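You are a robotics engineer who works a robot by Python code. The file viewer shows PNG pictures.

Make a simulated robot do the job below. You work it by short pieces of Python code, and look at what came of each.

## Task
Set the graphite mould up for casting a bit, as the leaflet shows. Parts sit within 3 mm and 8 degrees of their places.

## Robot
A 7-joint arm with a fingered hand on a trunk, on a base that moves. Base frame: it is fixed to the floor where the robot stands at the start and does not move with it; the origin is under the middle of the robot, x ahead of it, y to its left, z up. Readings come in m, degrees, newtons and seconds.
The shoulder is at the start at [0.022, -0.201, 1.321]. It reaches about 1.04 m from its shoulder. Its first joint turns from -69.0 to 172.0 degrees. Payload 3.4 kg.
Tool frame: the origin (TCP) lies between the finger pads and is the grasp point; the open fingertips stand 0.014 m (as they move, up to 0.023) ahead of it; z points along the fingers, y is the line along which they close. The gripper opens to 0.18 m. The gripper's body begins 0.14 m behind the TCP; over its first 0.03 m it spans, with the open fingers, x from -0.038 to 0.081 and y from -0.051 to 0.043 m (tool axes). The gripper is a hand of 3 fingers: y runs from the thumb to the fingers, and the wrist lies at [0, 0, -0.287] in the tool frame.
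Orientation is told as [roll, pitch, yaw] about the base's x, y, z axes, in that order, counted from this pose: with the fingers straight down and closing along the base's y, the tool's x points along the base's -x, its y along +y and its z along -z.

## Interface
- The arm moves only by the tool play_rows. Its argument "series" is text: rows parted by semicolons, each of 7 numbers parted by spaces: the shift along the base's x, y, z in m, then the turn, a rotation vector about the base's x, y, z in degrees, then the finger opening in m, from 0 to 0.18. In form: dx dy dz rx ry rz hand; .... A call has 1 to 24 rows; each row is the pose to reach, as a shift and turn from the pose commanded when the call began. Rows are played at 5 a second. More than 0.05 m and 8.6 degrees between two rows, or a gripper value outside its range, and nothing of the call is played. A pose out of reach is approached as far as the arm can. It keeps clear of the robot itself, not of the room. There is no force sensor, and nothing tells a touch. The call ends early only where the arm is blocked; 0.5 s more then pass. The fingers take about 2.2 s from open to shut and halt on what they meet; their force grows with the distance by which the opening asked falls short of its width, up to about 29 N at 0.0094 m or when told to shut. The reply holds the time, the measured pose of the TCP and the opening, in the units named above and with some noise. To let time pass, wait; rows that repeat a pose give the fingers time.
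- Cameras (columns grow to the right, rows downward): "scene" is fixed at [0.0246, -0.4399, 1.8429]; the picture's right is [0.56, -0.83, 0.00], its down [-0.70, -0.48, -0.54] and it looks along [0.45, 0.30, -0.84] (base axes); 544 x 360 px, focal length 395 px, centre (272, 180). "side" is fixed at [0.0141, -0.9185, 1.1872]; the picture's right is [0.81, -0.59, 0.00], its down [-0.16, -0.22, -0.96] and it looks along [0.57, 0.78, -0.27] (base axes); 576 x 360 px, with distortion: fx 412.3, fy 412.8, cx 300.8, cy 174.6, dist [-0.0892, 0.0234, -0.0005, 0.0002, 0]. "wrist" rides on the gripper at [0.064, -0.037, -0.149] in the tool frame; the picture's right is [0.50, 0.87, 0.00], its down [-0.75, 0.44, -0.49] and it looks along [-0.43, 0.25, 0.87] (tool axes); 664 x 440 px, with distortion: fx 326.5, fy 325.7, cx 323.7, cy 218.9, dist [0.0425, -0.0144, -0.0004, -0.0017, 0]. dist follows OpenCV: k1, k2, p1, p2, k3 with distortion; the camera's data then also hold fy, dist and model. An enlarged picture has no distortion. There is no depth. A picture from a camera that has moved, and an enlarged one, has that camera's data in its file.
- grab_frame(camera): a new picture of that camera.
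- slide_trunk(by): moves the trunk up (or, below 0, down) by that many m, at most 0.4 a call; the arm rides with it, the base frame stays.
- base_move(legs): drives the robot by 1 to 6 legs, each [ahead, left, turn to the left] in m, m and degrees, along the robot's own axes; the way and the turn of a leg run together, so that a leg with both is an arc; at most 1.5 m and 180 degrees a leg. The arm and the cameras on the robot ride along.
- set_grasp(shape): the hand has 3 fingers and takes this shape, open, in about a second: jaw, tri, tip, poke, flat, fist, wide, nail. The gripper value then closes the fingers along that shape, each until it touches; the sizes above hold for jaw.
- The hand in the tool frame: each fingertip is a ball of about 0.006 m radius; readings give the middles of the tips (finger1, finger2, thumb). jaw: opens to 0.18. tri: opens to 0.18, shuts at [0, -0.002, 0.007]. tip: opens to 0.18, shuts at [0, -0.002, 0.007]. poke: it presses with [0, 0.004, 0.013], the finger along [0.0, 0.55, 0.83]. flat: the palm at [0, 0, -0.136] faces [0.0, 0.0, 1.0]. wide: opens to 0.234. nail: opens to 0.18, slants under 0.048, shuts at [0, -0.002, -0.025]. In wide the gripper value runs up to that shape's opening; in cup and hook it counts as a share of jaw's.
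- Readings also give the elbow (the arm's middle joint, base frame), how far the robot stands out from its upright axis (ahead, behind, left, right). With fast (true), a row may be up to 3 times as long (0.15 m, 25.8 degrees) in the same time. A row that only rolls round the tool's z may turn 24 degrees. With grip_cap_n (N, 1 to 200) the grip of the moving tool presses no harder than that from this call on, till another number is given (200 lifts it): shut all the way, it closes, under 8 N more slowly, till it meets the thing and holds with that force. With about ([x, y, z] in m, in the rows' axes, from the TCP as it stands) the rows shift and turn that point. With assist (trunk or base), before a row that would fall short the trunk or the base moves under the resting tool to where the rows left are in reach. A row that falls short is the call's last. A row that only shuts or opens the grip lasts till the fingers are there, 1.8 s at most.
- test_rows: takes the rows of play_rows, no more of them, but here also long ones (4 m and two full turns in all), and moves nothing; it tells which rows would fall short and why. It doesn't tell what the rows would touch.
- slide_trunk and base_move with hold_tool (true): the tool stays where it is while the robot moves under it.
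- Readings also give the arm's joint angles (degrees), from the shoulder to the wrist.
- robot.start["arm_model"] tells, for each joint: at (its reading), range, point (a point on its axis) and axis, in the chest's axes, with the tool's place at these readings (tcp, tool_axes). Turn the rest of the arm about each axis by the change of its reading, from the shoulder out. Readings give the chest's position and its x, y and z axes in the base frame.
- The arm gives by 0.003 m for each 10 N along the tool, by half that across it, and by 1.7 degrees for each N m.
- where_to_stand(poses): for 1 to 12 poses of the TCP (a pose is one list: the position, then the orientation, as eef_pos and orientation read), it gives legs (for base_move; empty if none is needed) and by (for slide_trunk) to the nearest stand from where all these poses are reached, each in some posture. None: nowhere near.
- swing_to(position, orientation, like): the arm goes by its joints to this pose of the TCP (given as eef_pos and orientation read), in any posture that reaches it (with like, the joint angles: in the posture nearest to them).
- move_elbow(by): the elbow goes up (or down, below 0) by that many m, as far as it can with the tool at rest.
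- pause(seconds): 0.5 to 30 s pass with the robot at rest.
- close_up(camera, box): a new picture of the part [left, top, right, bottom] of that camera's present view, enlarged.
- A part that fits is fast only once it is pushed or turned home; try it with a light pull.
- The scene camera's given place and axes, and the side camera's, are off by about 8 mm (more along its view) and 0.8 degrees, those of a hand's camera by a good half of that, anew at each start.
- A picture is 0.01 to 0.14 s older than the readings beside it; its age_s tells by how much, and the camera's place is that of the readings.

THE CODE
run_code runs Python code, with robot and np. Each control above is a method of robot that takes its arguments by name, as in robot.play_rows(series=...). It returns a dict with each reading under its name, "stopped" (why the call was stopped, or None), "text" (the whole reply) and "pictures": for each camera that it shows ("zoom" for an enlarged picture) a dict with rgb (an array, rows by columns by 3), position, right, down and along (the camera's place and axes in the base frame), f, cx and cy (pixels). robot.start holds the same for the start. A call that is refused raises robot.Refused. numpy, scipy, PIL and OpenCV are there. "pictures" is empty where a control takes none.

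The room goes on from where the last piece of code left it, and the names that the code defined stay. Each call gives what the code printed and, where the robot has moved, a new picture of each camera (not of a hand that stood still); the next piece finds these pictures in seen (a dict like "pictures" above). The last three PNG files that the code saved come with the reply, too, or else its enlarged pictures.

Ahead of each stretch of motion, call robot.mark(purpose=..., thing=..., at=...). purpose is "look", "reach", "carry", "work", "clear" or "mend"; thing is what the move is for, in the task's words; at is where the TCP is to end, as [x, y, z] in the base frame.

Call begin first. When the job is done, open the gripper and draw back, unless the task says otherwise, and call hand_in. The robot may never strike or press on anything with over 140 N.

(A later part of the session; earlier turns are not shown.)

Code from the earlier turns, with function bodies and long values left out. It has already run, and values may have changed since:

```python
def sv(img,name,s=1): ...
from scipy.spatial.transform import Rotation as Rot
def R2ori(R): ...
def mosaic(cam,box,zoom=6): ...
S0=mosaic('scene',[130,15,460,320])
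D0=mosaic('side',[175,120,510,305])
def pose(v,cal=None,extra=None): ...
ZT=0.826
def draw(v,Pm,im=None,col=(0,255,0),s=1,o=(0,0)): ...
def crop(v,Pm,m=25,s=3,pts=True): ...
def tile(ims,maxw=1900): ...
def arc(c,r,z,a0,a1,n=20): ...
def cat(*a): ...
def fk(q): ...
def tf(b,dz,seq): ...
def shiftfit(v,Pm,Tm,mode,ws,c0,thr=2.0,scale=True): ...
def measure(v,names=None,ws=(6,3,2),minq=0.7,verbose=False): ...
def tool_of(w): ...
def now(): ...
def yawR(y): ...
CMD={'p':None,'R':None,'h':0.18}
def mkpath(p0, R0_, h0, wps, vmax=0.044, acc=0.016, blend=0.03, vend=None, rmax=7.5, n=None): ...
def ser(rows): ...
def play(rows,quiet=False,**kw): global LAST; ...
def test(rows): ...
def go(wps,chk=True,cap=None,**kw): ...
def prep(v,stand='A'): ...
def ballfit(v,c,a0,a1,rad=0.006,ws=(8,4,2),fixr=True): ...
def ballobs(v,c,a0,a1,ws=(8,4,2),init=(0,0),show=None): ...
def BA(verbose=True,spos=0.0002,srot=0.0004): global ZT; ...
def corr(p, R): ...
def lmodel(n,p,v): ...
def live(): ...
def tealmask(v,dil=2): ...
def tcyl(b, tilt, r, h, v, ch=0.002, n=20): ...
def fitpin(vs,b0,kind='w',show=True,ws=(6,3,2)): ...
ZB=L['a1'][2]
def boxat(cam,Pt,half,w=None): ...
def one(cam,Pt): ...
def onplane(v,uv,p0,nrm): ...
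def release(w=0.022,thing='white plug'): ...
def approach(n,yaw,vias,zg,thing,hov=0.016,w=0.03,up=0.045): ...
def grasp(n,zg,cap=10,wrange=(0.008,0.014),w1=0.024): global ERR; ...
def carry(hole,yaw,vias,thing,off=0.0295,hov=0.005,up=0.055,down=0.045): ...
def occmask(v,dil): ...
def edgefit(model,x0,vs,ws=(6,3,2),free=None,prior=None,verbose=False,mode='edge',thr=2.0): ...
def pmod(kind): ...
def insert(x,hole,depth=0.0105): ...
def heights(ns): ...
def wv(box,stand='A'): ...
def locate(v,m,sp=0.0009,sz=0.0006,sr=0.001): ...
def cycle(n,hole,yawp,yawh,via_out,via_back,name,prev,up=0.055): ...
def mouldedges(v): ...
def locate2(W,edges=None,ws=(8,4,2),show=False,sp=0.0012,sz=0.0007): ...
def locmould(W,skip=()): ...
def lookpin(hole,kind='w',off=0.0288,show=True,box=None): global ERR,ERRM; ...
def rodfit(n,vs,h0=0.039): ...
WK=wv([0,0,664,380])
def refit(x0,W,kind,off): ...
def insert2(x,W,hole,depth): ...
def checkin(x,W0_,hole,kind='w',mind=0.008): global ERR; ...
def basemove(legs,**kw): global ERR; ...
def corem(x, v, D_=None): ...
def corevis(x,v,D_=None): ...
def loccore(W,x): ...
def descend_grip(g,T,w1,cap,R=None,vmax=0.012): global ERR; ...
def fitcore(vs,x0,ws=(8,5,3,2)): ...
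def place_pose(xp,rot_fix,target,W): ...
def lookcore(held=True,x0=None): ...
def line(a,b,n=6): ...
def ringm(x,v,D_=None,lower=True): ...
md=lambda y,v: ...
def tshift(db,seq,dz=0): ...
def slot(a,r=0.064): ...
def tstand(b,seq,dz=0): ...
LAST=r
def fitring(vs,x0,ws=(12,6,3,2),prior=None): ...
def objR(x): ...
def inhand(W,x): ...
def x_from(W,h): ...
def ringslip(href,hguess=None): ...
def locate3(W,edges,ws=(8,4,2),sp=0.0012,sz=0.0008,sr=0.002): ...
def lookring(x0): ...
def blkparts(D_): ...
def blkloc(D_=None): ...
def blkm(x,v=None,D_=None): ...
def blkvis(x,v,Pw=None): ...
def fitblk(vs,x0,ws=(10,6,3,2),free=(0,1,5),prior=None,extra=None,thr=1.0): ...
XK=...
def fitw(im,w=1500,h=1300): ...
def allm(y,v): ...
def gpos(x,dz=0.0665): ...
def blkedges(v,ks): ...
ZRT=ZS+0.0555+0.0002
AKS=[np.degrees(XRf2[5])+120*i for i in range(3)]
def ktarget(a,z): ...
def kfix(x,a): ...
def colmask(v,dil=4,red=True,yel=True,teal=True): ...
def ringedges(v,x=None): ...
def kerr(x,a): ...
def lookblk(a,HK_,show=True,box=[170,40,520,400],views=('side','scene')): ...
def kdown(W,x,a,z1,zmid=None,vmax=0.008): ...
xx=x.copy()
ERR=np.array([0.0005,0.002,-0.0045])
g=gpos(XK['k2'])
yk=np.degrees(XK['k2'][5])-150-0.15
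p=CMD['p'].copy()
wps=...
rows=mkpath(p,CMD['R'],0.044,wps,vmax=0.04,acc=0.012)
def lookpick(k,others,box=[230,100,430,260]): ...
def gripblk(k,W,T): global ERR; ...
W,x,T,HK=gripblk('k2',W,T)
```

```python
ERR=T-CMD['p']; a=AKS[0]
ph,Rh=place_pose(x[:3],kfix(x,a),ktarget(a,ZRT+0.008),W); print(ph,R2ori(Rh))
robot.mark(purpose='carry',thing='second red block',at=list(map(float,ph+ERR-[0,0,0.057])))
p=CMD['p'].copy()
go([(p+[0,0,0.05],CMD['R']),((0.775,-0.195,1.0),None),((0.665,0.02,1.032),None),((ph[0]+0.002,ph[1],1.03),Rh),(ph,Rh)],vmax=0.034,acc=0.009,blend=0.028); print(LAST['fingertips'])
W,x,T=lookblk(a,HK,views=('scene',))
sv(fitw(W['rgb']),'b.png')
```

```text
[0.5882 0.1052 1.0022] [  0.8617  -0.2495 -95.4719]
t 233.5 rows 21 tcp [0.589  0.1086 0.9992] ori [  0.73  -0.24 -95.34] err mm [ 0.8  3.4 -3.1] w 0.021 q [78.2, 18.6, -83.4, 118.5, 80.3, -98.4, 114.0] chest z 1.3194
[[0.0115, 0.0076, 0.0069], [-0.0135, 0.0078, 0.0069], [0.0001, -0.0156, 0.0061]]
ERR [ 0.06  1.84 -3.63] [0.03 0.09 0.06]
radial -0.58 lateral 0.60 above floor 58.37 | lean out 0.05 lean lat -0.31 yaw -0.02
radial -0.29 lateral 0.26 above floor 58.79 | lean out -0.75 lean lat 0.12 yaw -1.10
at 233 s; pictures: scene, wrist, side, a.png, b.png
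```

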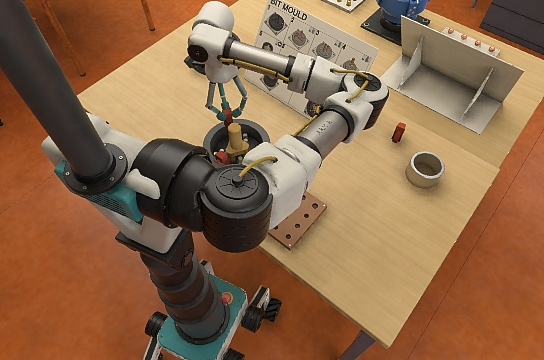

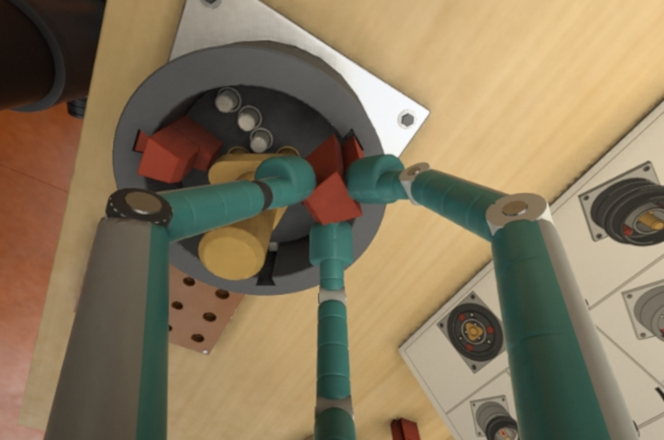

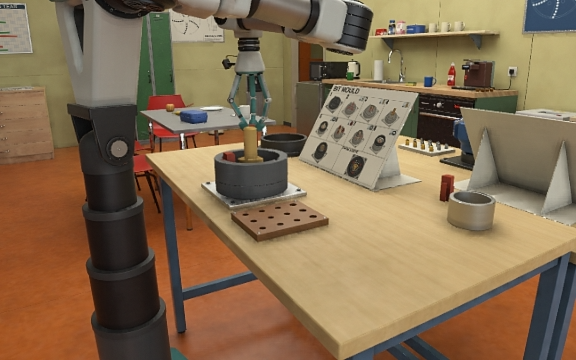

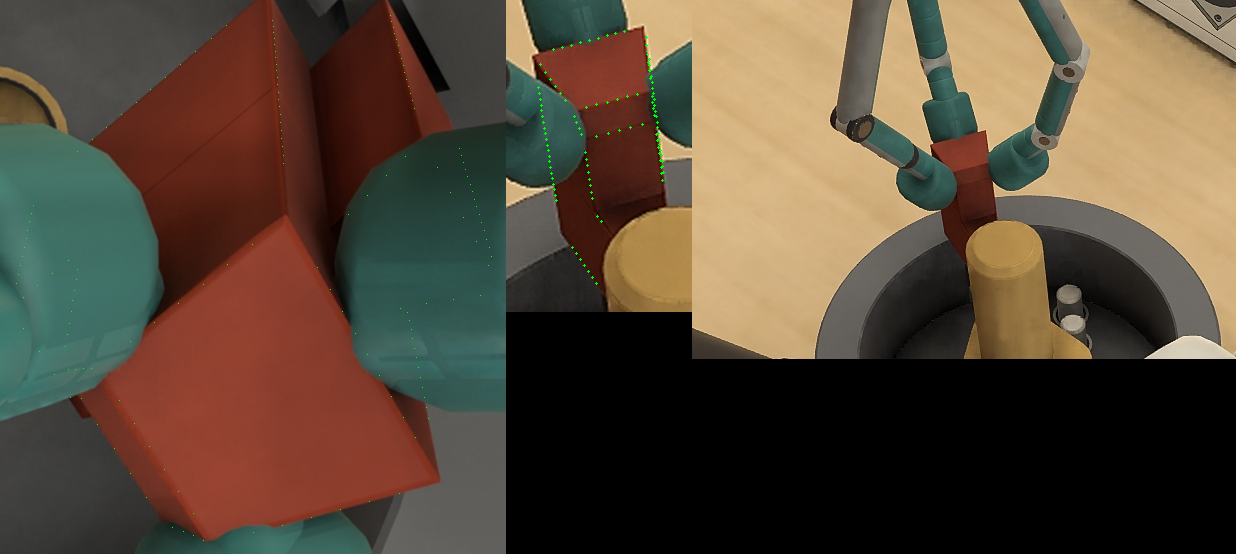

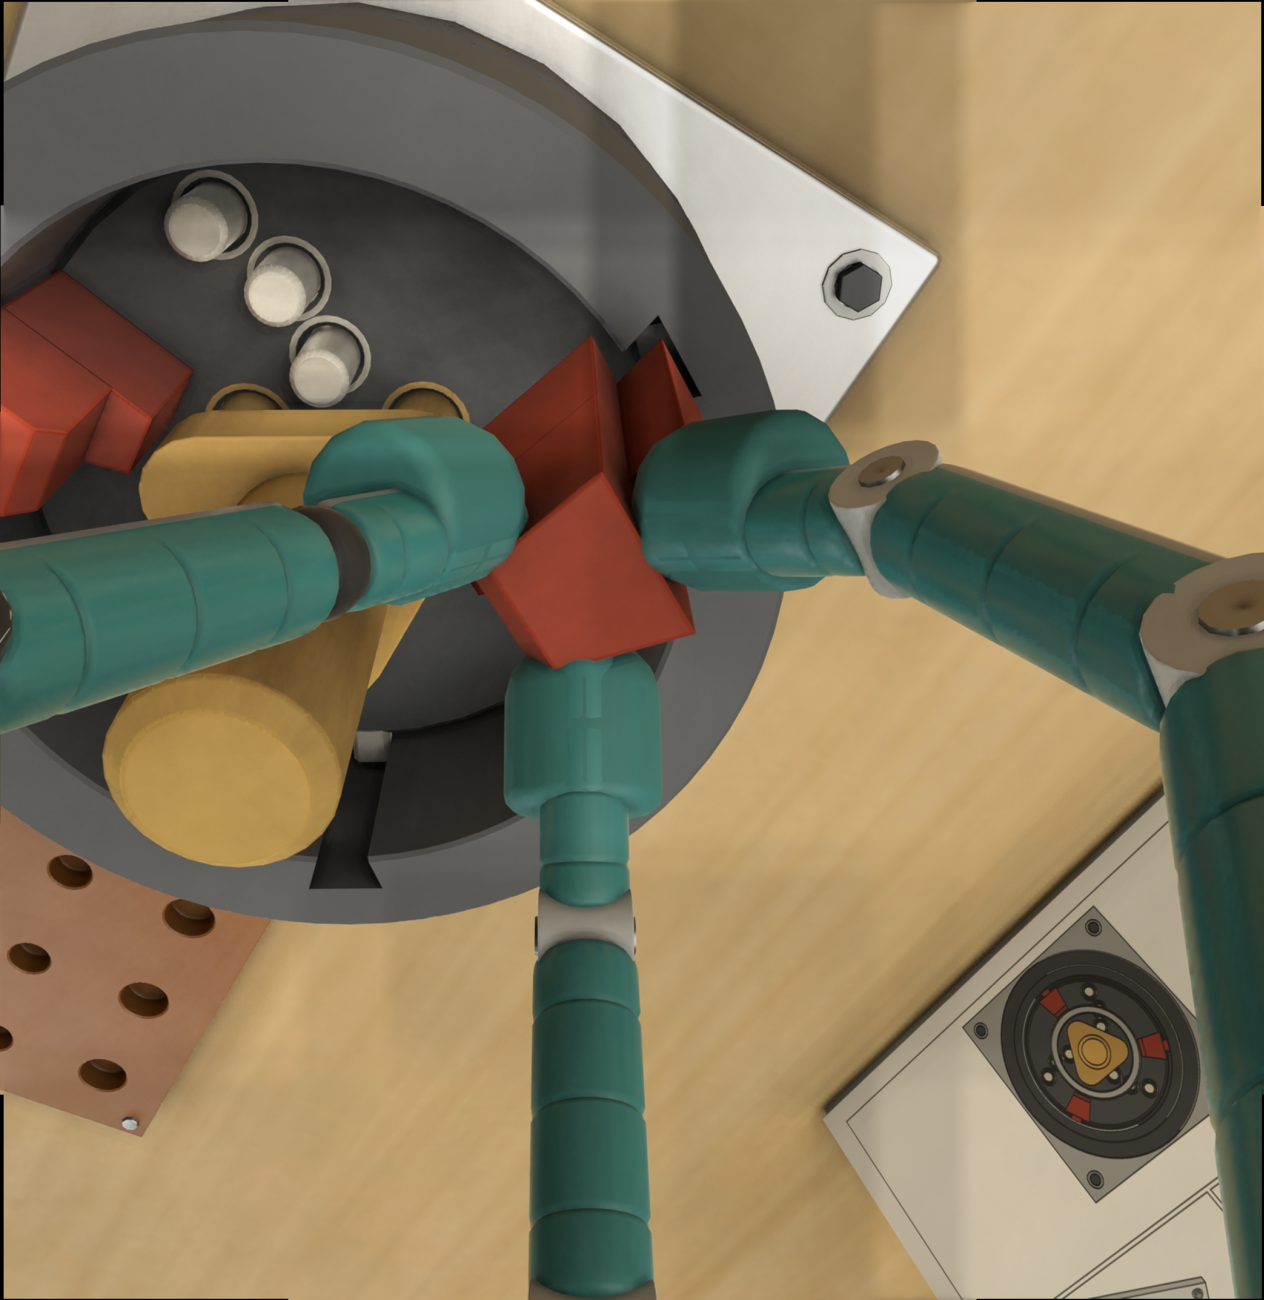

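```python
HK=inhand(W,x); ERR=T-CMD['p']
kdown(W,x,a,ZRT-0.007,ZRT+0.004,vmax=0.004)
W,x,T=lookblk(a,HK,views=('scene',))
h2=inhand(W,x); print((h2[0]-HK[0])*1000)
assert x[2]<ZRT-0.004 and np.linalg.norm(h2[0]-HK[0])<0.0015
ERR=T-CMD['p']; xx=x.copy(); xx[3:5]*=0.6; xx[5]=np.radians(a)+0.5*(x[5]-np.radians(a))
kdown(W,xx,a,ZB+0.0003,vmax=0.008); print(LAST['fingertips'])
W,x,T=lookblk(a,HK,views=('scene',))
```

```text
t 234.9 rows 5 tcp [0.5904 0.1083 0.9818] ori [  0.06  -0.64 -94.66] err mm [ 1.   2.5 -4.5] w 0.021 q [77.0, 18.4, -84.5, 117.3, 79.1, -97.5, 112.4] chest z 1.3194
ERR [ 0.42  1.99 -3.77] [0.03 0.07 0.02]
radial 0.43 lateral -0.02 above floor 42.58 | lean out -0.09 lean lat -0.24 yaw -0.47
radial 0.38 lateral -0.06 above floor 42.74 | lean out -0.02 lean lat -0.08 yaw -0.57
[-0.0564  0.0068 -0.1585]
t 236.9 rows 8 tcp [0.5905 0.107  0.9395] ori [  0.3   -0.92 -94.13] err mm [ 1.4  1.4 -4.3] w 0.021 q [73.7, 18.2, -87.9, 115.8, 74.2, -95.1, 110.9] chest z 1.3194
[[0.0115, 0.0076, 0.0069], [-0.014, 0.0068, 0.0076], [0.0001, -0.0156, 0.0061]]
ERR [ 0.46  2.06 -3.65] [0.01 0.1  0.06]
radial -0.03 lateral -0.23 above floor 0.23 | lean out 0.06 lean lat 0.09 yaw 0.10
radial 0.05 lateral -0.24 above floor 0.94 | lean out 0.01 lean lat 0.60 yaw 0.02
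at 237 s; pictures: scene, wrist, side, a.png
```

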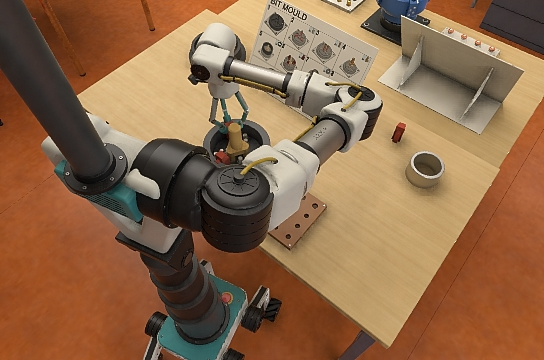

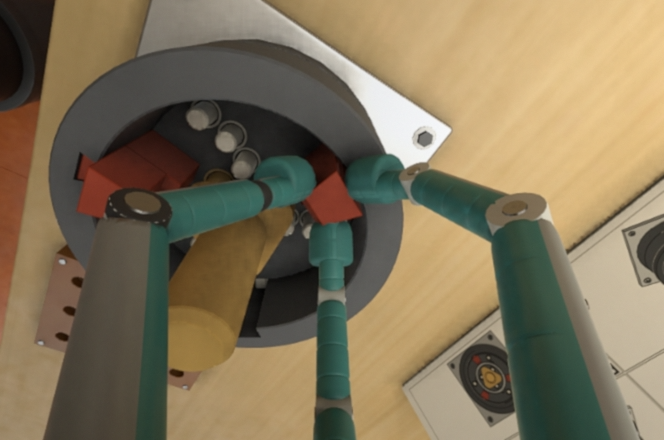

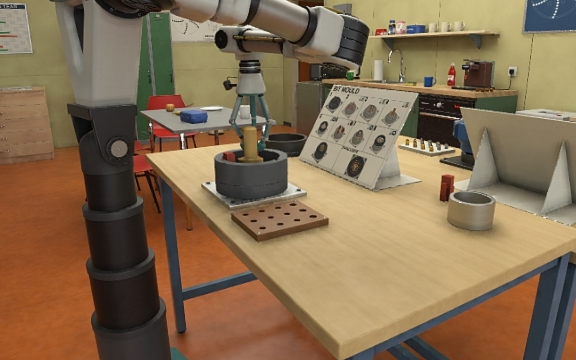

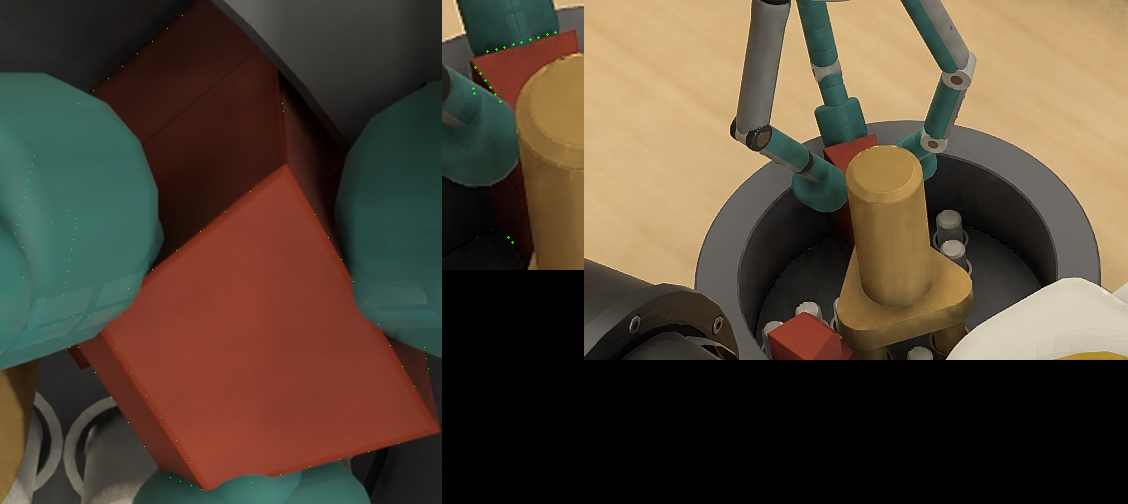

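```python
XK2=x.copy(); ERR=np.array([0.0005,0.002,-0.0043])
g=gpos(XK['k3']); yk=np.degrees(XK['k3'][5])-270-0.15; print(g,yk)
p=CMD['p'].copy()
wps=[(p+[0,0,0.04],CMD['R'],0.042),(p+[0,0,0.10],None,0.042),((0.68,0.0,1.04),None,0.048),((0.80,-0.2,1.02),None,0.052),(g+[0,0,0.10]-ERR,yawR(yk),0.052),(g+[0,0,0.026]-ERR,yawR(yk),0.052)]
rows=mkpath(p,CMD['R'],0.042,wps,vmax=0.04,acc=0.012)
assert 'every row' in test(rows)
release(0.042,'second red block'); print(LAST['width']); assert LAST['width']>0.029
robot.mark(purpose='reach',thing='third red block',at=list(map(float,g)))
play(rows); print(LAST['fingertips'])
W,T=lookpick('k3',[])
xq,_=fitblk([W],XK['k3'],ws=(4,2),free=(5,)); print(np.degrees(xq[5]),R2ori(W['Rt']))
```

```text
[ 0.9308 -0.3108  0.8882] -84.54563980519973
0.0423
t 244.1 rows 24 tcp [ 0.9311 -0.312   0.914 ] ori [ -0.1    0.15 -84.79] err mm [ 0.8  0.8 -4.5] w 0.0523 q [76.9, 39.2, -81.6, 57.8, 81.2, -84.0, 23.1] chest z 1.3177
[[0.0281, 0.0158, 0.0066], [-0.0286, 0.0156, 0.0072], [0.0003, -0.0319, 0.0068]]
[ 0.9301 -0.3115  0.9141] [-0.2034  1.3102 -4.3268]
185.62207477791074 [ -0.0998   0.146  -84.7853]
at 244 s; pictures: scene, wrist, side, a.png
```

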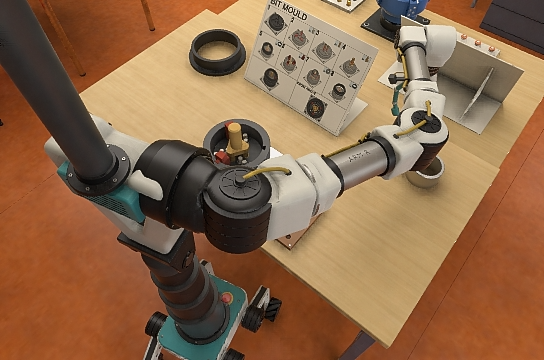

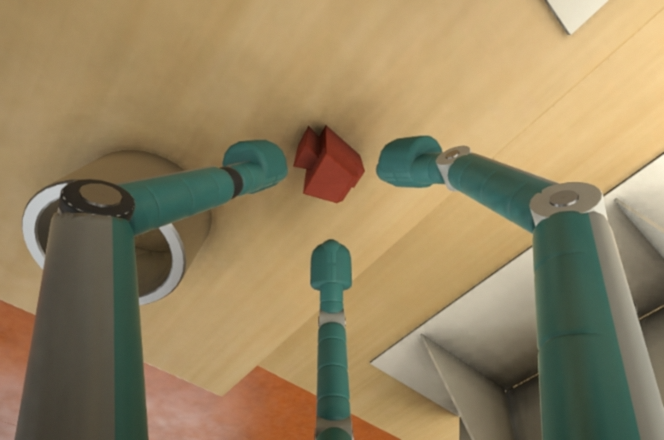

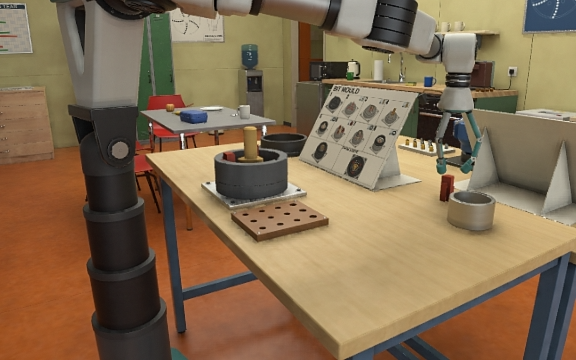

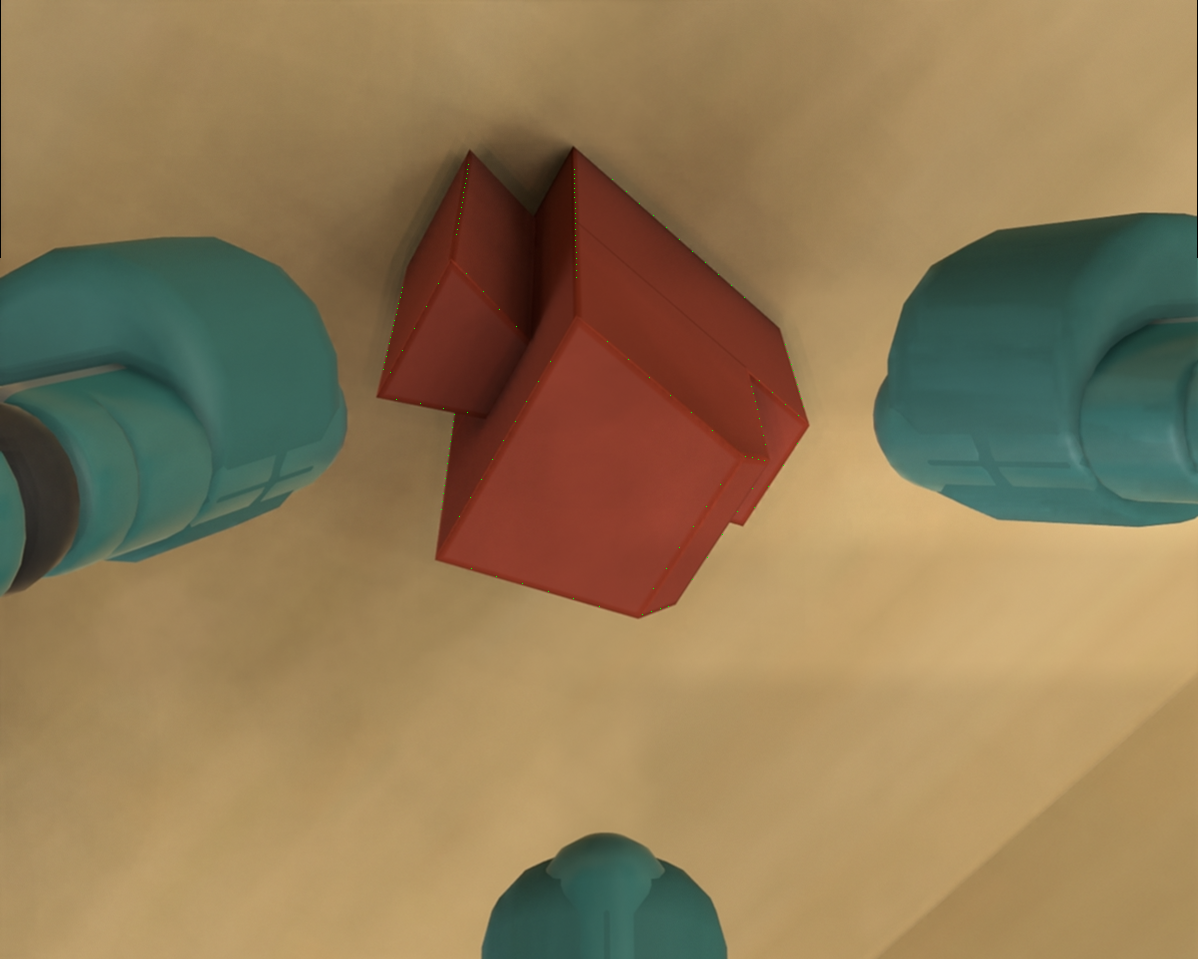

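```python
WS=wv([10,110,380,320]); locate2(WS,blkedges(WS,['k3']),ws=(20,10,5,3,2))
g=gpos(XK['k3'],0.0670); descend_grip(g,T,0.038,16,R=yawR(yk+0.35)); print(LAST['fingertips'])
W=wv([230,100,430,260]); T=W['tcp']+W['adj'][:3]
vs=[one(c,XK['k3'][:3]+[0,0,0.04]) for c in ('side',)]
x0=XK['k3']; pr=lambda y:(y-x0)/np.r_[0.002,0.002,0.0005,[0.04]*3]
x,ims=fitblk([W]+vs,x0,ws=(14,8,4,2),free=range(6),prior=pr)
print((x[:3]-x0[:3])*1000,np.degrees(x[3:]-x0[3:])); HK=inhand(W,x); print(HK[0]*1000)
sv(fitw(tile(ims+[vs[0]['rgb']])),'a.png')
```

```text
t 246.5 rows 5 tcp [ 0.9324 -0.3105  0.8891] ori [ -0.1    0.15 -84.35] err mm [ 1.4  1.7 -3.9] w 0.0208 q [75.0, 37.5, -81.6, 54.7, 80.6, -81.9, 21.3] chest z 1.3177
[[0.0135, 0.008, 0.0072], [-0.014, 0.0086, 0.0072], [-0.0003, -0.015, 0.0062]]
[-1.6069 -0.1809  1.5027] [-0.7434  2.0887  0.6525]
[ -0.2412 -13.9     65.6428]
at 246 s; pictures: scene, wrist, side, a.png
```

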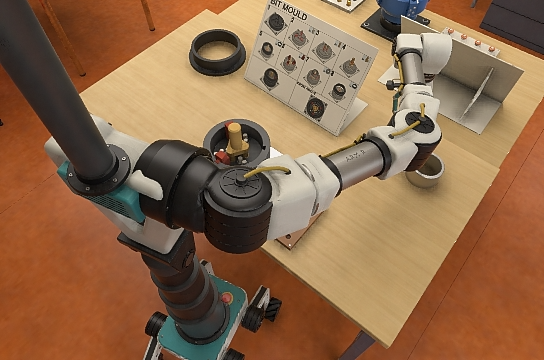

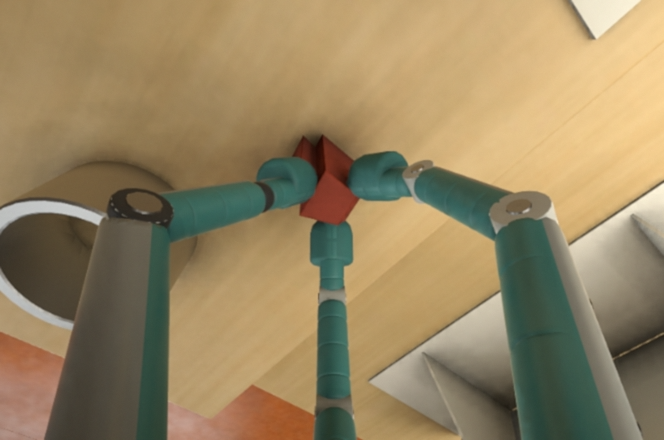

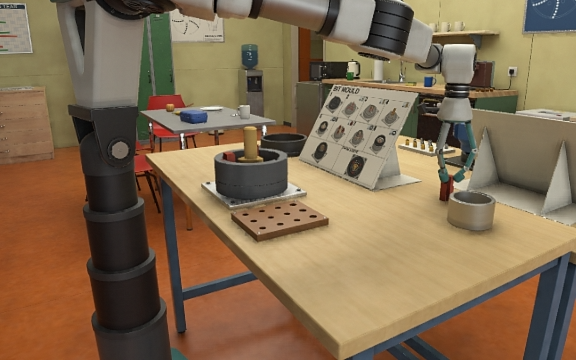

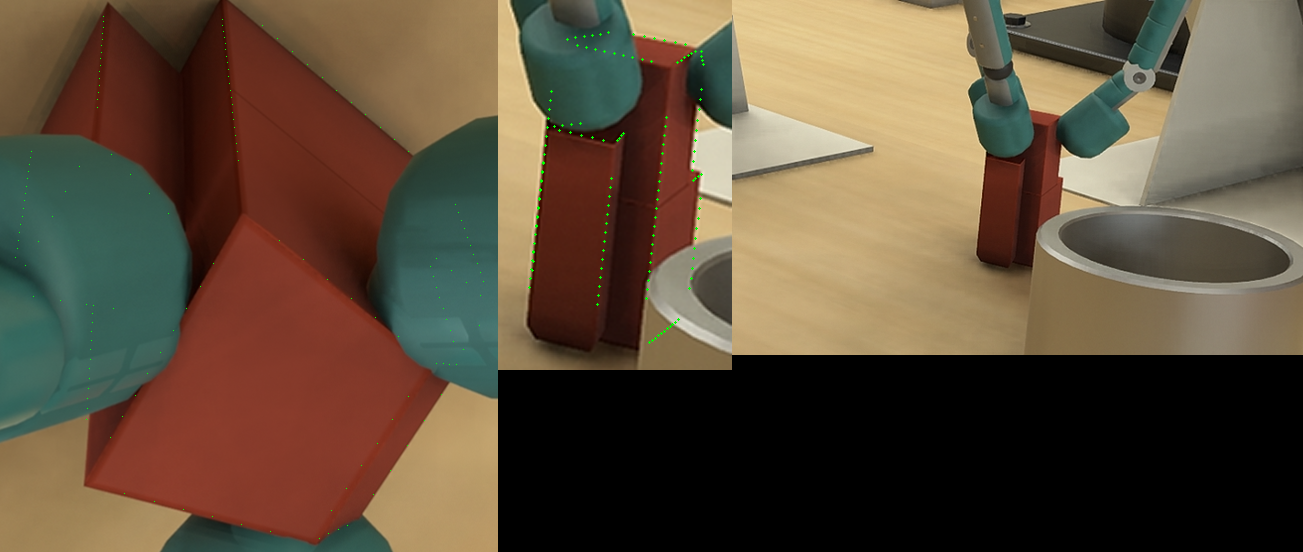

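```python
ERR=np.array([0.0003,0.0019,-0.004]); a=AKS[2]
Q=kfix(x,a); Tn=ktarget(a,ZRT+0.008)+Q@(T-x[:3]); ph=Tn-ERR; Rh=Q@CMD['R']; print(ph,R2ori(Rh))
robot.mark(purpose='carry',thing='third red block',at=list(map(float,ph+ERR-[0,0,0.057])))
p=CMD['p'].copy()
go([(p+[0,0,0.05],CMD['R']),((0.86,-0.275,1.0),None),((0.72,-0.16,1.028),None),((ph[0]+0.002,ph[1]-0.003,1.03),Rh),(ph,Rh)],vmax=0.034,acc=0.009,blend=0.028); print(LAST['fingertips'])
W,x,T=lookblk(a,HK,views=('side',),box=[150,40,500,400])
sv(fitw(W['rgb']),'b.png')
```

```text
[ 0.5795 -0.0052  1.0011] [ 2.1533  0.5282 24.6084]
t 252.1 rows 22 tcp [ 0.5801 -0.0034  0.997 ] ori [ 2.17  0.43 24.27] err mm [ 0.6  1.8 -4. ] w 0.0207 q [79.7, 37.2, -84.8, 132.3, 83.5, -92.9, -9.8] chest z 1.3206
[[0.0135, 0.008, 0.0072], [-0.0128, 0.0079, 0.0073], [-0.0001, -0.014, 0.006]]
ERR [ 0.24  1.58 -3.85] [-0.03  0.07 -0.04]
radial 0.13 lateral -0.03 above floor 57.83 | lean out 0.11 lean lat -0.18 yaw -0.23
radial -0.94 lateral -0.08 above floor 57.98 | lean out -0.14 lean lat 0.14 yaw 0.07
at 252 s; pictures: scene, wrist, side, a.png, b.png
```

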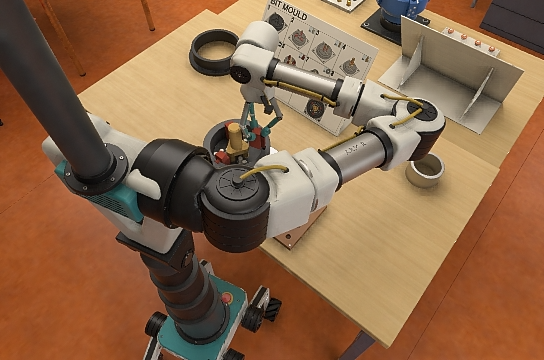

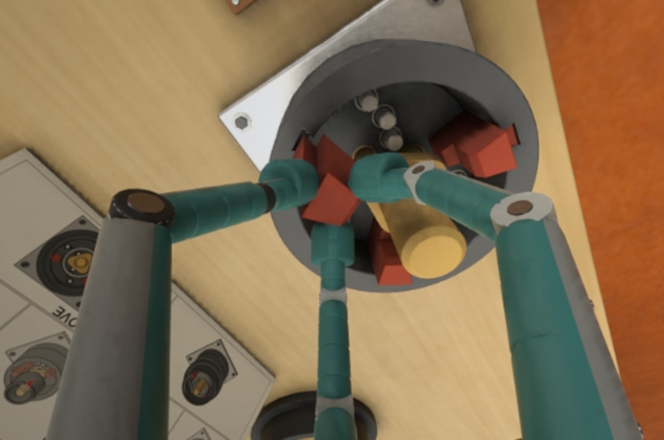

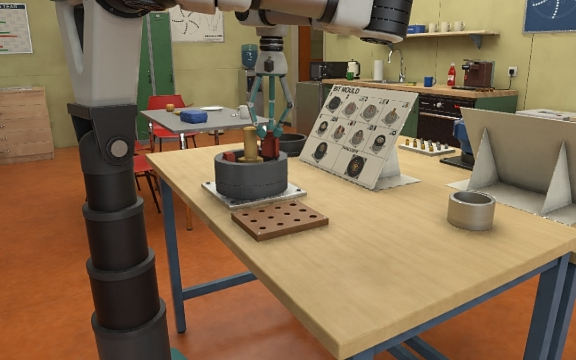

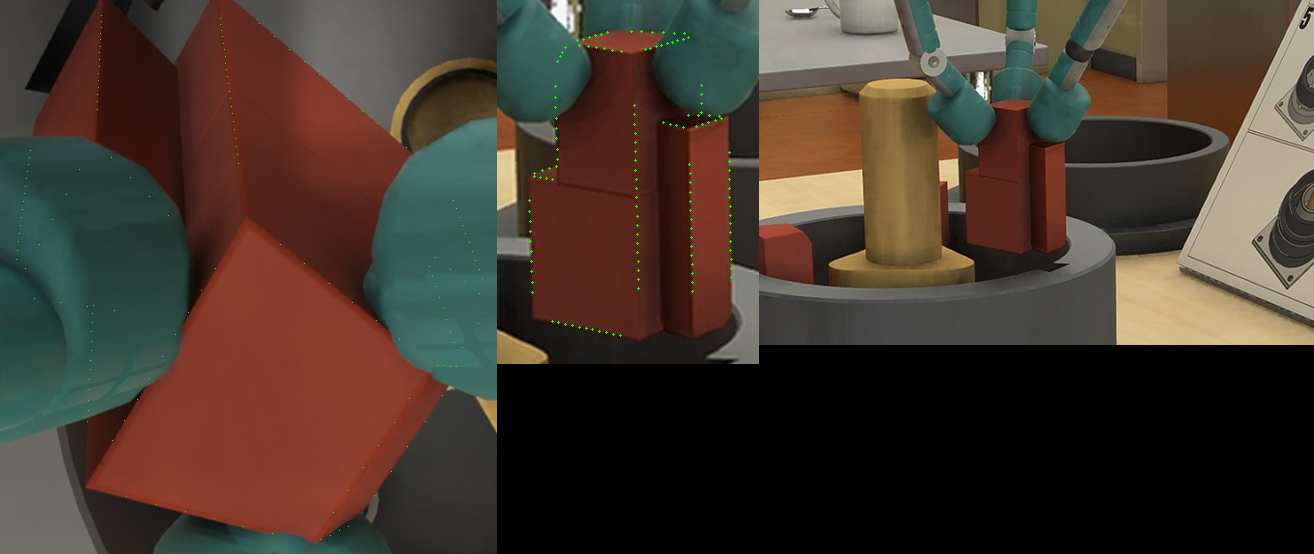

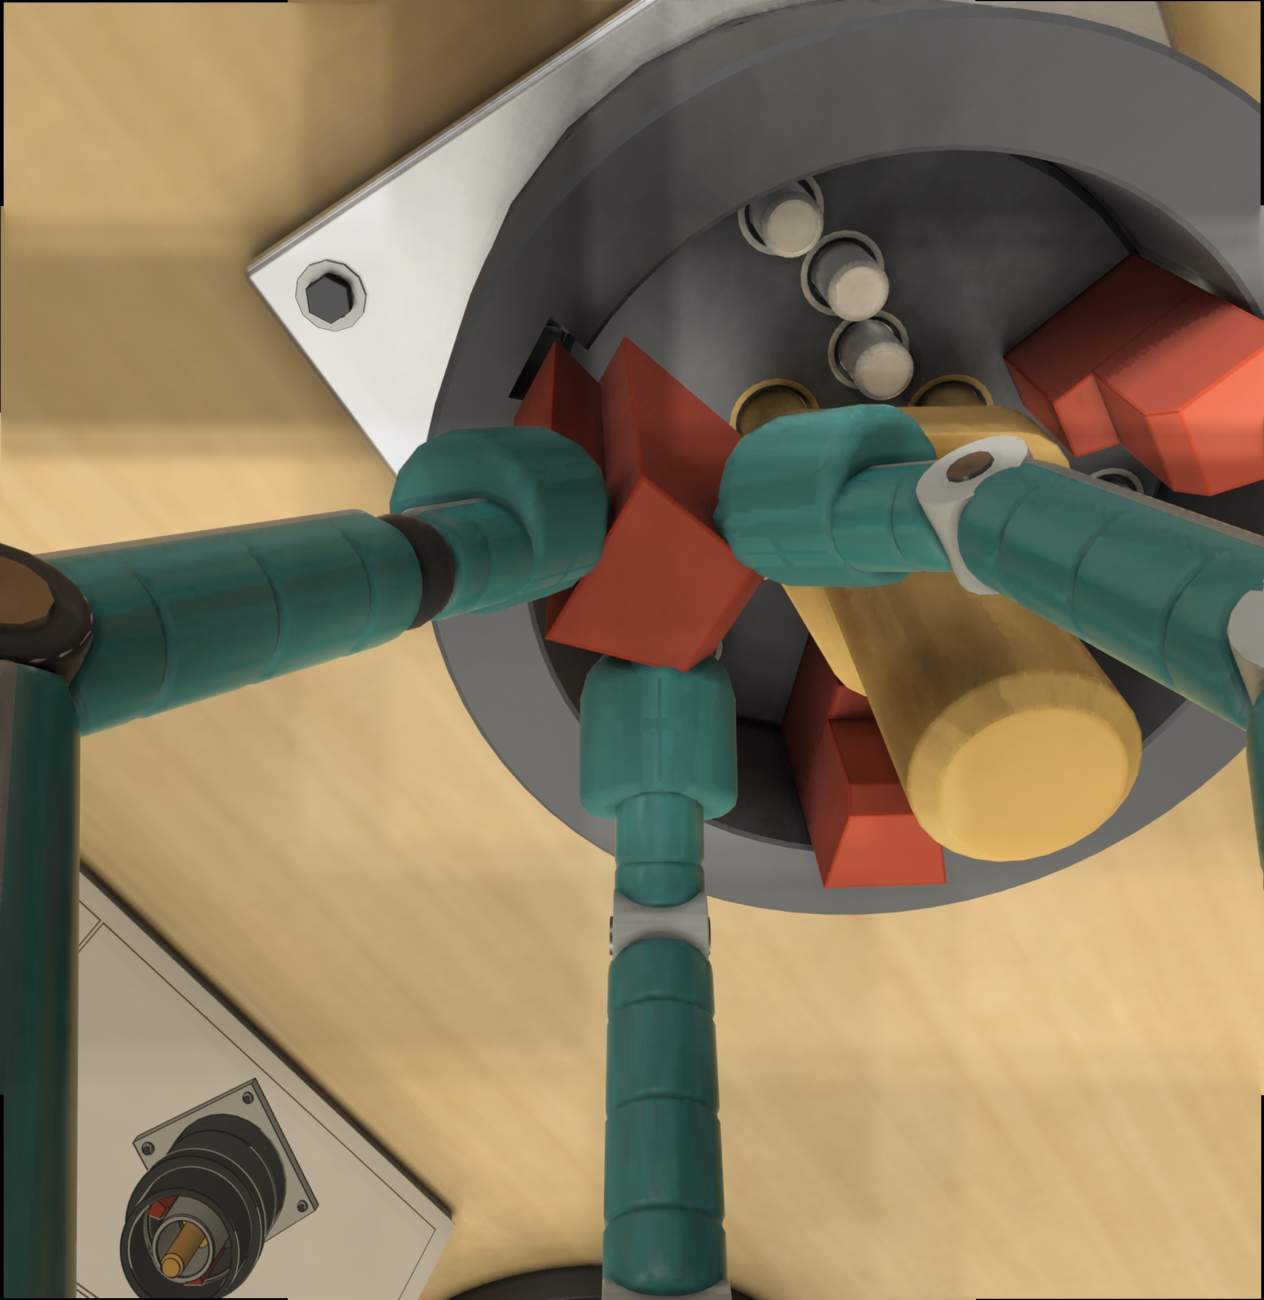

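```python
HK=inhand(W,x); ERR=T-CMD['p']; xx=x.copy(); xx[:3]+=0.0003*np.array([np.cos(np.radians(a)),np.sin(np.radians(a)),0])
kdown(W,xx,a,ZRT-0.007,ZRT+0.004,vmax=0.004)
W,x,T=lookblk(a,HK,views=('side',),box=[150,40,500,400])
h2=inhand(W,x); print((h2[0]-HK[0])*1000)
assert x[2]<ZRT-0.004 and np.linalg.norm(h2[0]-HK[0])<0.0015
ERR=T-CMD['p']; xx=x.copy(); xx[3:5]*=0.6; xx[5]=np.radians(a)+0.5*((x[5]-np.radians(a)+np.pi)%(2*np.pi)-np.pi)
kdown(W,xx,a,ZB+0.0005,vmax=0.008); print(LAST['fingertips'])
W,x,T=lookblk(a,HK,views=('side',),box=[150,40,500,400])
```

```text
t 253.5 rows 5 tcp [ 0.5803 -0.0034  0.9817] ori [ 2.22  0.58 24.44] err mm [ 0.6  2.6 -4.1] w 0.0201 q [78.2, 37.4, -86.0, 131.9, 81.2, -92.1, -10.3] chest z 1.3206
ERR [ 0.23  1.07 -3.24] [ 0.03 -0.05  0.  ]
radial 0.25 lateral -0.36 above floor 43.33 | lean out -0.08 lean lat 0.16 yaw 0.28
radial 0.31 lateral -0.58 above floor 43.05 | lean out -0.55 lean lat 0.59 yaw -0.66
[ 0.2148 -0.078   0.285 ]
t 255.4 rows 8 tcp [ 0.5802 -0.0043  0.9393] ori [ 2.28  0.14 24.79] err mm [ 0.3  1.7 -4. ] w 0.0207 q [74.2, 37.4, -89.3, 130.6, 74.8, -89.4, -11.8] chest z 1.3207
[[0.0125, 0.0089, 0.0067], [-0.0129, 0.0093, 0.0068], [-0.0001, -0.014, 0.006]]
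ERR [ 0.56  1.49 -3.53] [-0.01  0.08 -0.  ]
radial -0.00 lateral 0.65 above floor 0.54 | lean out -0.01 lean lat -0.15 yaw 0.62
radial 0.24 lateral 0.21 above floor 0.61 | lean out -0.64 lean lat 0.11 yaw -0.72
at 255 s; pictures: scene, wrist, side, a.png
```

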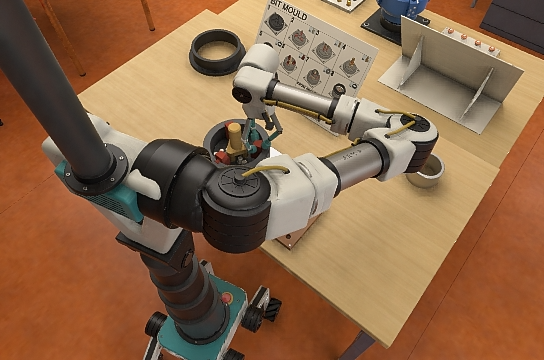

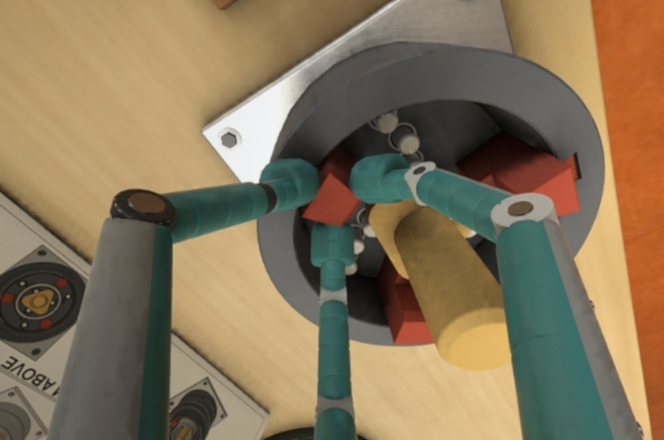

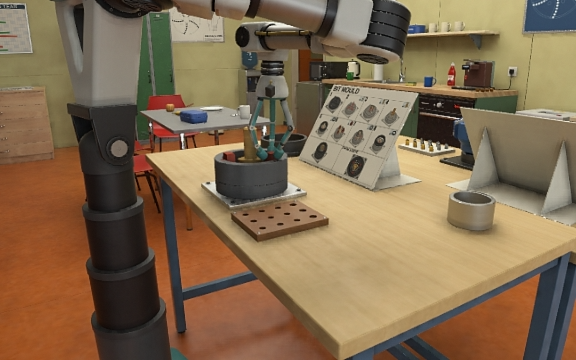

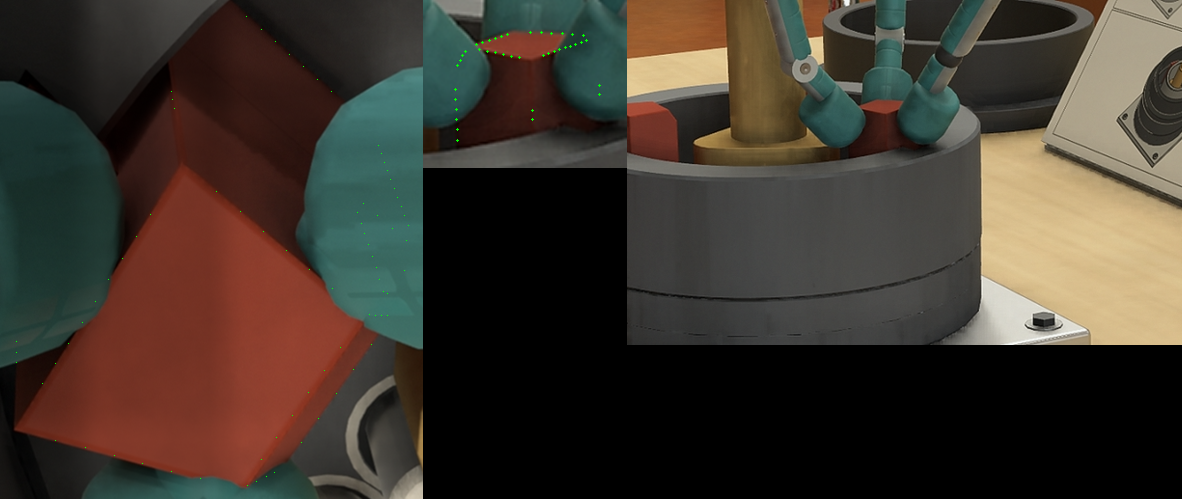

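```python
XK3=x.copy()
# sleeve: ro, h, ri(top), rtop(outer edge of the top face)
def slvm(x,v,D_=None):
    ro,h,ri,rt=SD if D_ is None else D_
    Q=Rot.from_rotvec([x[3],x[4],0]).as_matrix(); cp=Q.T@(pose(v)[0]-x[:3]); a=np.arctan2(cp[1],cp[0]); dist=np.linalg.norm(cp[:2])
    out=[arc([0,0],ri,h,0,6.25,60),arc([0,0],rt,h,0,6.25,60)]
    hh=np.arccos(min(1,ro/dist))
    for sg in(1,-1): out.append(line([ro*np.cos(a+sg*hh),ro*np.sin(a+sg*hh),-0.008],[ro*np.cos(a+sg*hh),ro*np.sin(a+sg*hh),h+0.008],16))
    out.append(arc([0,0],ro-0.0003,0.0008,a-0.8*hh,a+0.8*hh,24))
    Pm,Tm=cat(*out); return Pm@Q.T+x[:3],Tm@Q.T
SD=np.array([0.0497,0.0587,0.0395,0.0485])
vs=[S0,D0,WK,WS,one('side',[0.84,-0.437,0.85])]
for v in vs: tealmask(v,5)
md=lambda y,v: slvm(np.r_[y[0],y[1],ZT,0,0],v,y[2:])
y=edgefit(md,np.r_[0.840,-0.437,SD],vs,ws=(14,8,4,2),thr=1.2,verbose=True); print(y)
ims=[fitw(crop(v,md(y,v)[0],s=2),800,800) for v in vs]
sv(fitw(tile(ims,1700)),'a.png')
for v in vs: v.pop('mask')
sv(mosaic('side',[312,115,400,180]),'b.png',2)
```

```text
n 689 med 0.4025609828995889
[ 0.8399 -0.4372  0.0498  0.0592  0.0413  0.0483]
at 255 s; pictures: a.png, b.png
```

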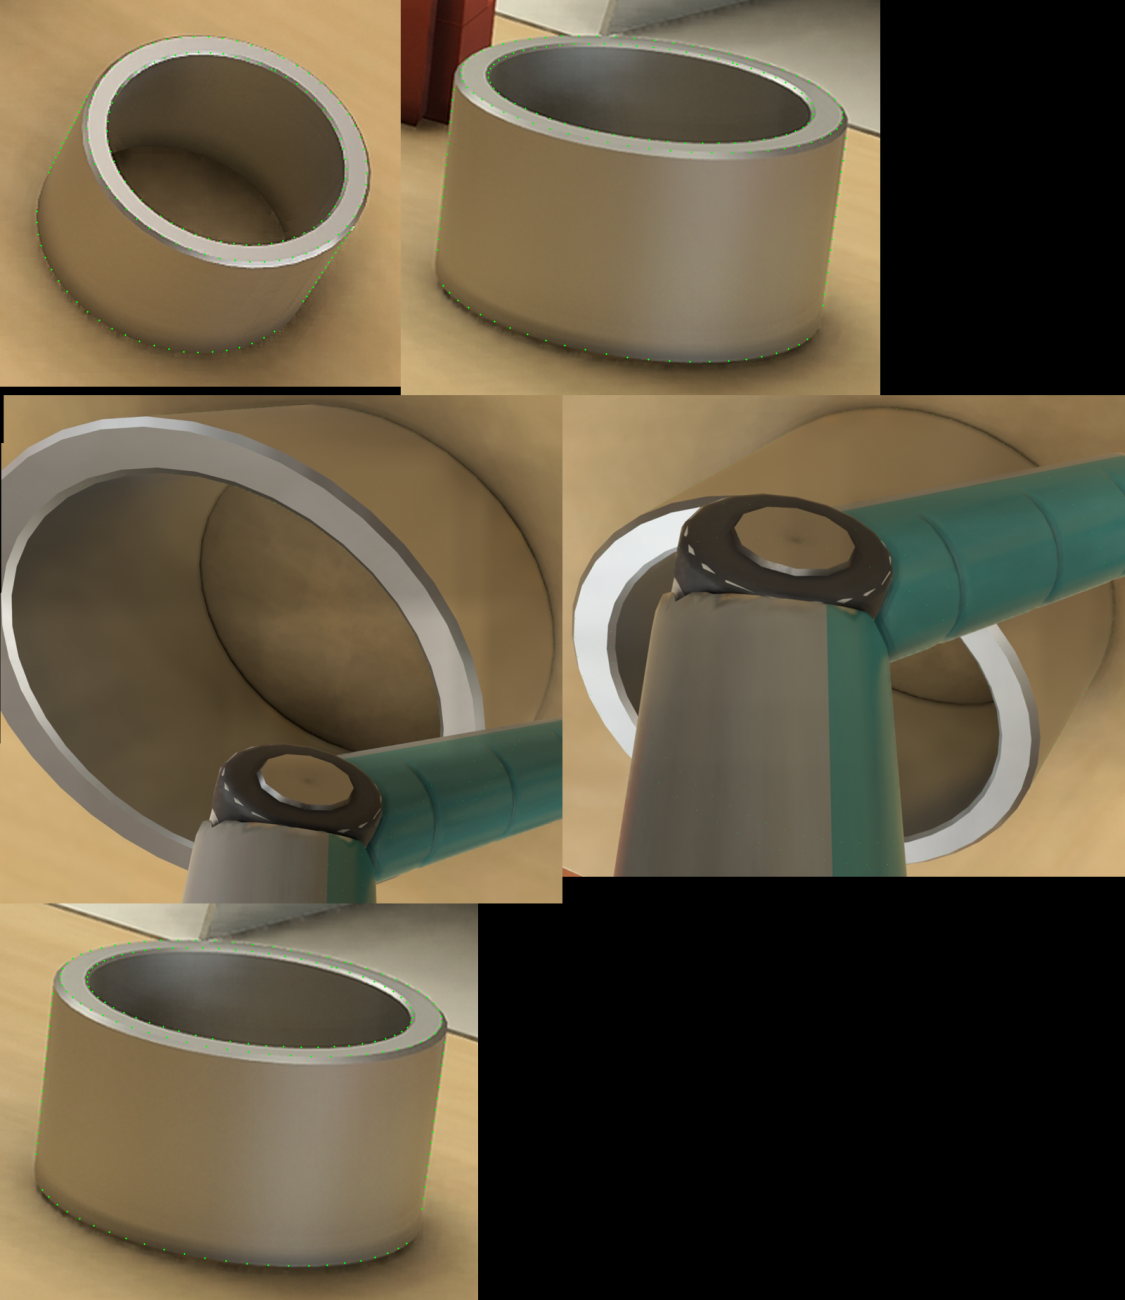

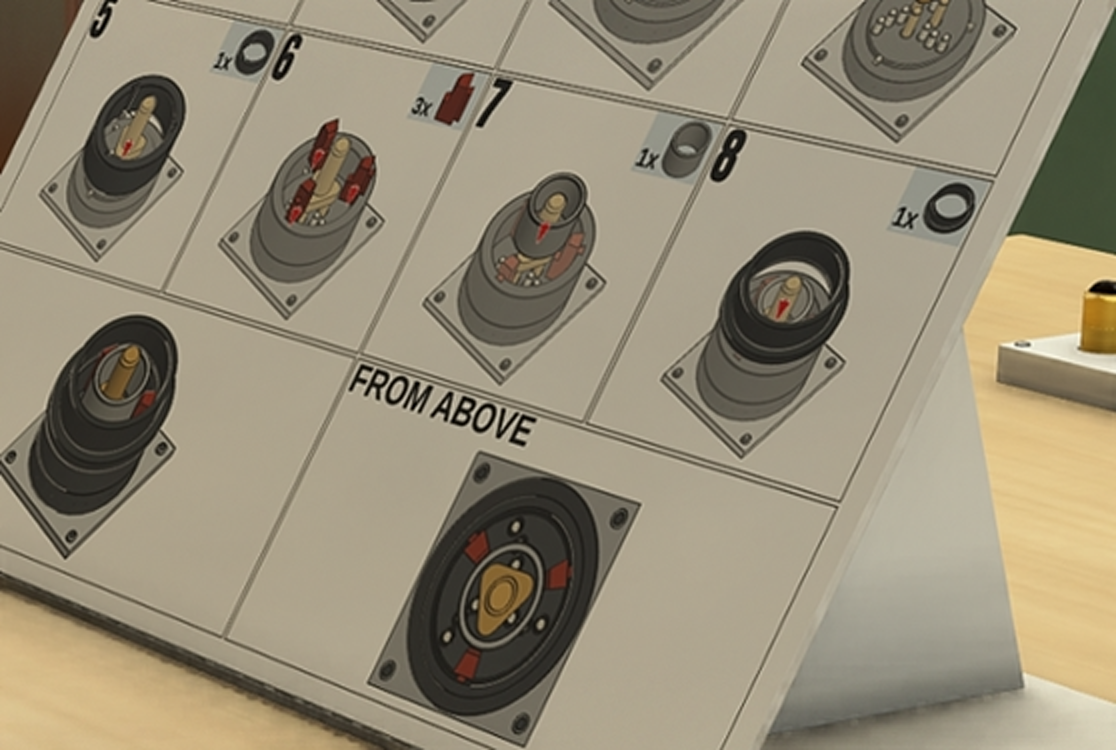

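```python
SD=y[2:].copy(); XS=np.r_[y[0],y[1],ZT,0,0]
ERR=np.array([0.0003,0.0015,-0.0042])
g=XS[:3]+[0,0,SD[1]-0.025+0.007]; YS=-35
p=CMD['p'].copy()
wps=[(p+[0,0,0.04],CMD['R'],0.042),(p+[0,0,0.095],None,0.042),((0.66,-0.14,1.03),None,0.07),((0.77,-0.33,0.99),None,0.125),(g+[0,0,0.095]-ERR,yawR(YS),0.126),(g-ERR,yawR(YS),0.122)]
rows=mkpath(p,CMD['R'],0.042,wps,vmax=0.04,acc=0.012,vend=0.006)
print(len(rows)); assert 'every row' in test(rows)
release(0.042,'third red block'); print(LAST['width']); assert LAST['width']>0.029
robot.mark(purpose='reach',thing='steel sleeve',at=list(map(float,g)))
play(rows); print(LAST['fingertips'])
W=wv([190,50,470,330]); e=locate2(W,slvm(XS,W),ws=(20,10,5,3,2)); T=W['tcp']+e[:3]; print((T-g)*1000,(T-CMD['p'])*1000)
sv(fitw(draw(W,slvm(XS,W)[0]),1000,1000),'a.png'); sv(one('side',g),'b.png',2)
```

```text
26
0.041
t 262.9 rows 26 tcp [ 0.8409 -0.4363  0.8619] ori [ -0.07   0.28 -35.17] err mm [ 1.3  2.4 -5.1] w 0.1235 q [69.4, 59.2, -83.1, 75.9, 82.1, -76.6, -27.7] chest z 1.3175
[[0.0584, 0.0338, 0.0084], [-0.0577, 0.0342, 0.0084], [-0.0002, -0.0679, 0.0068]]
[ 0.8192  1.1454 -1.5745] [ 1.1192  2.6454 -5.7745]
at 263 s; pictures: scene, wrist, side, a.png, b.png
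```

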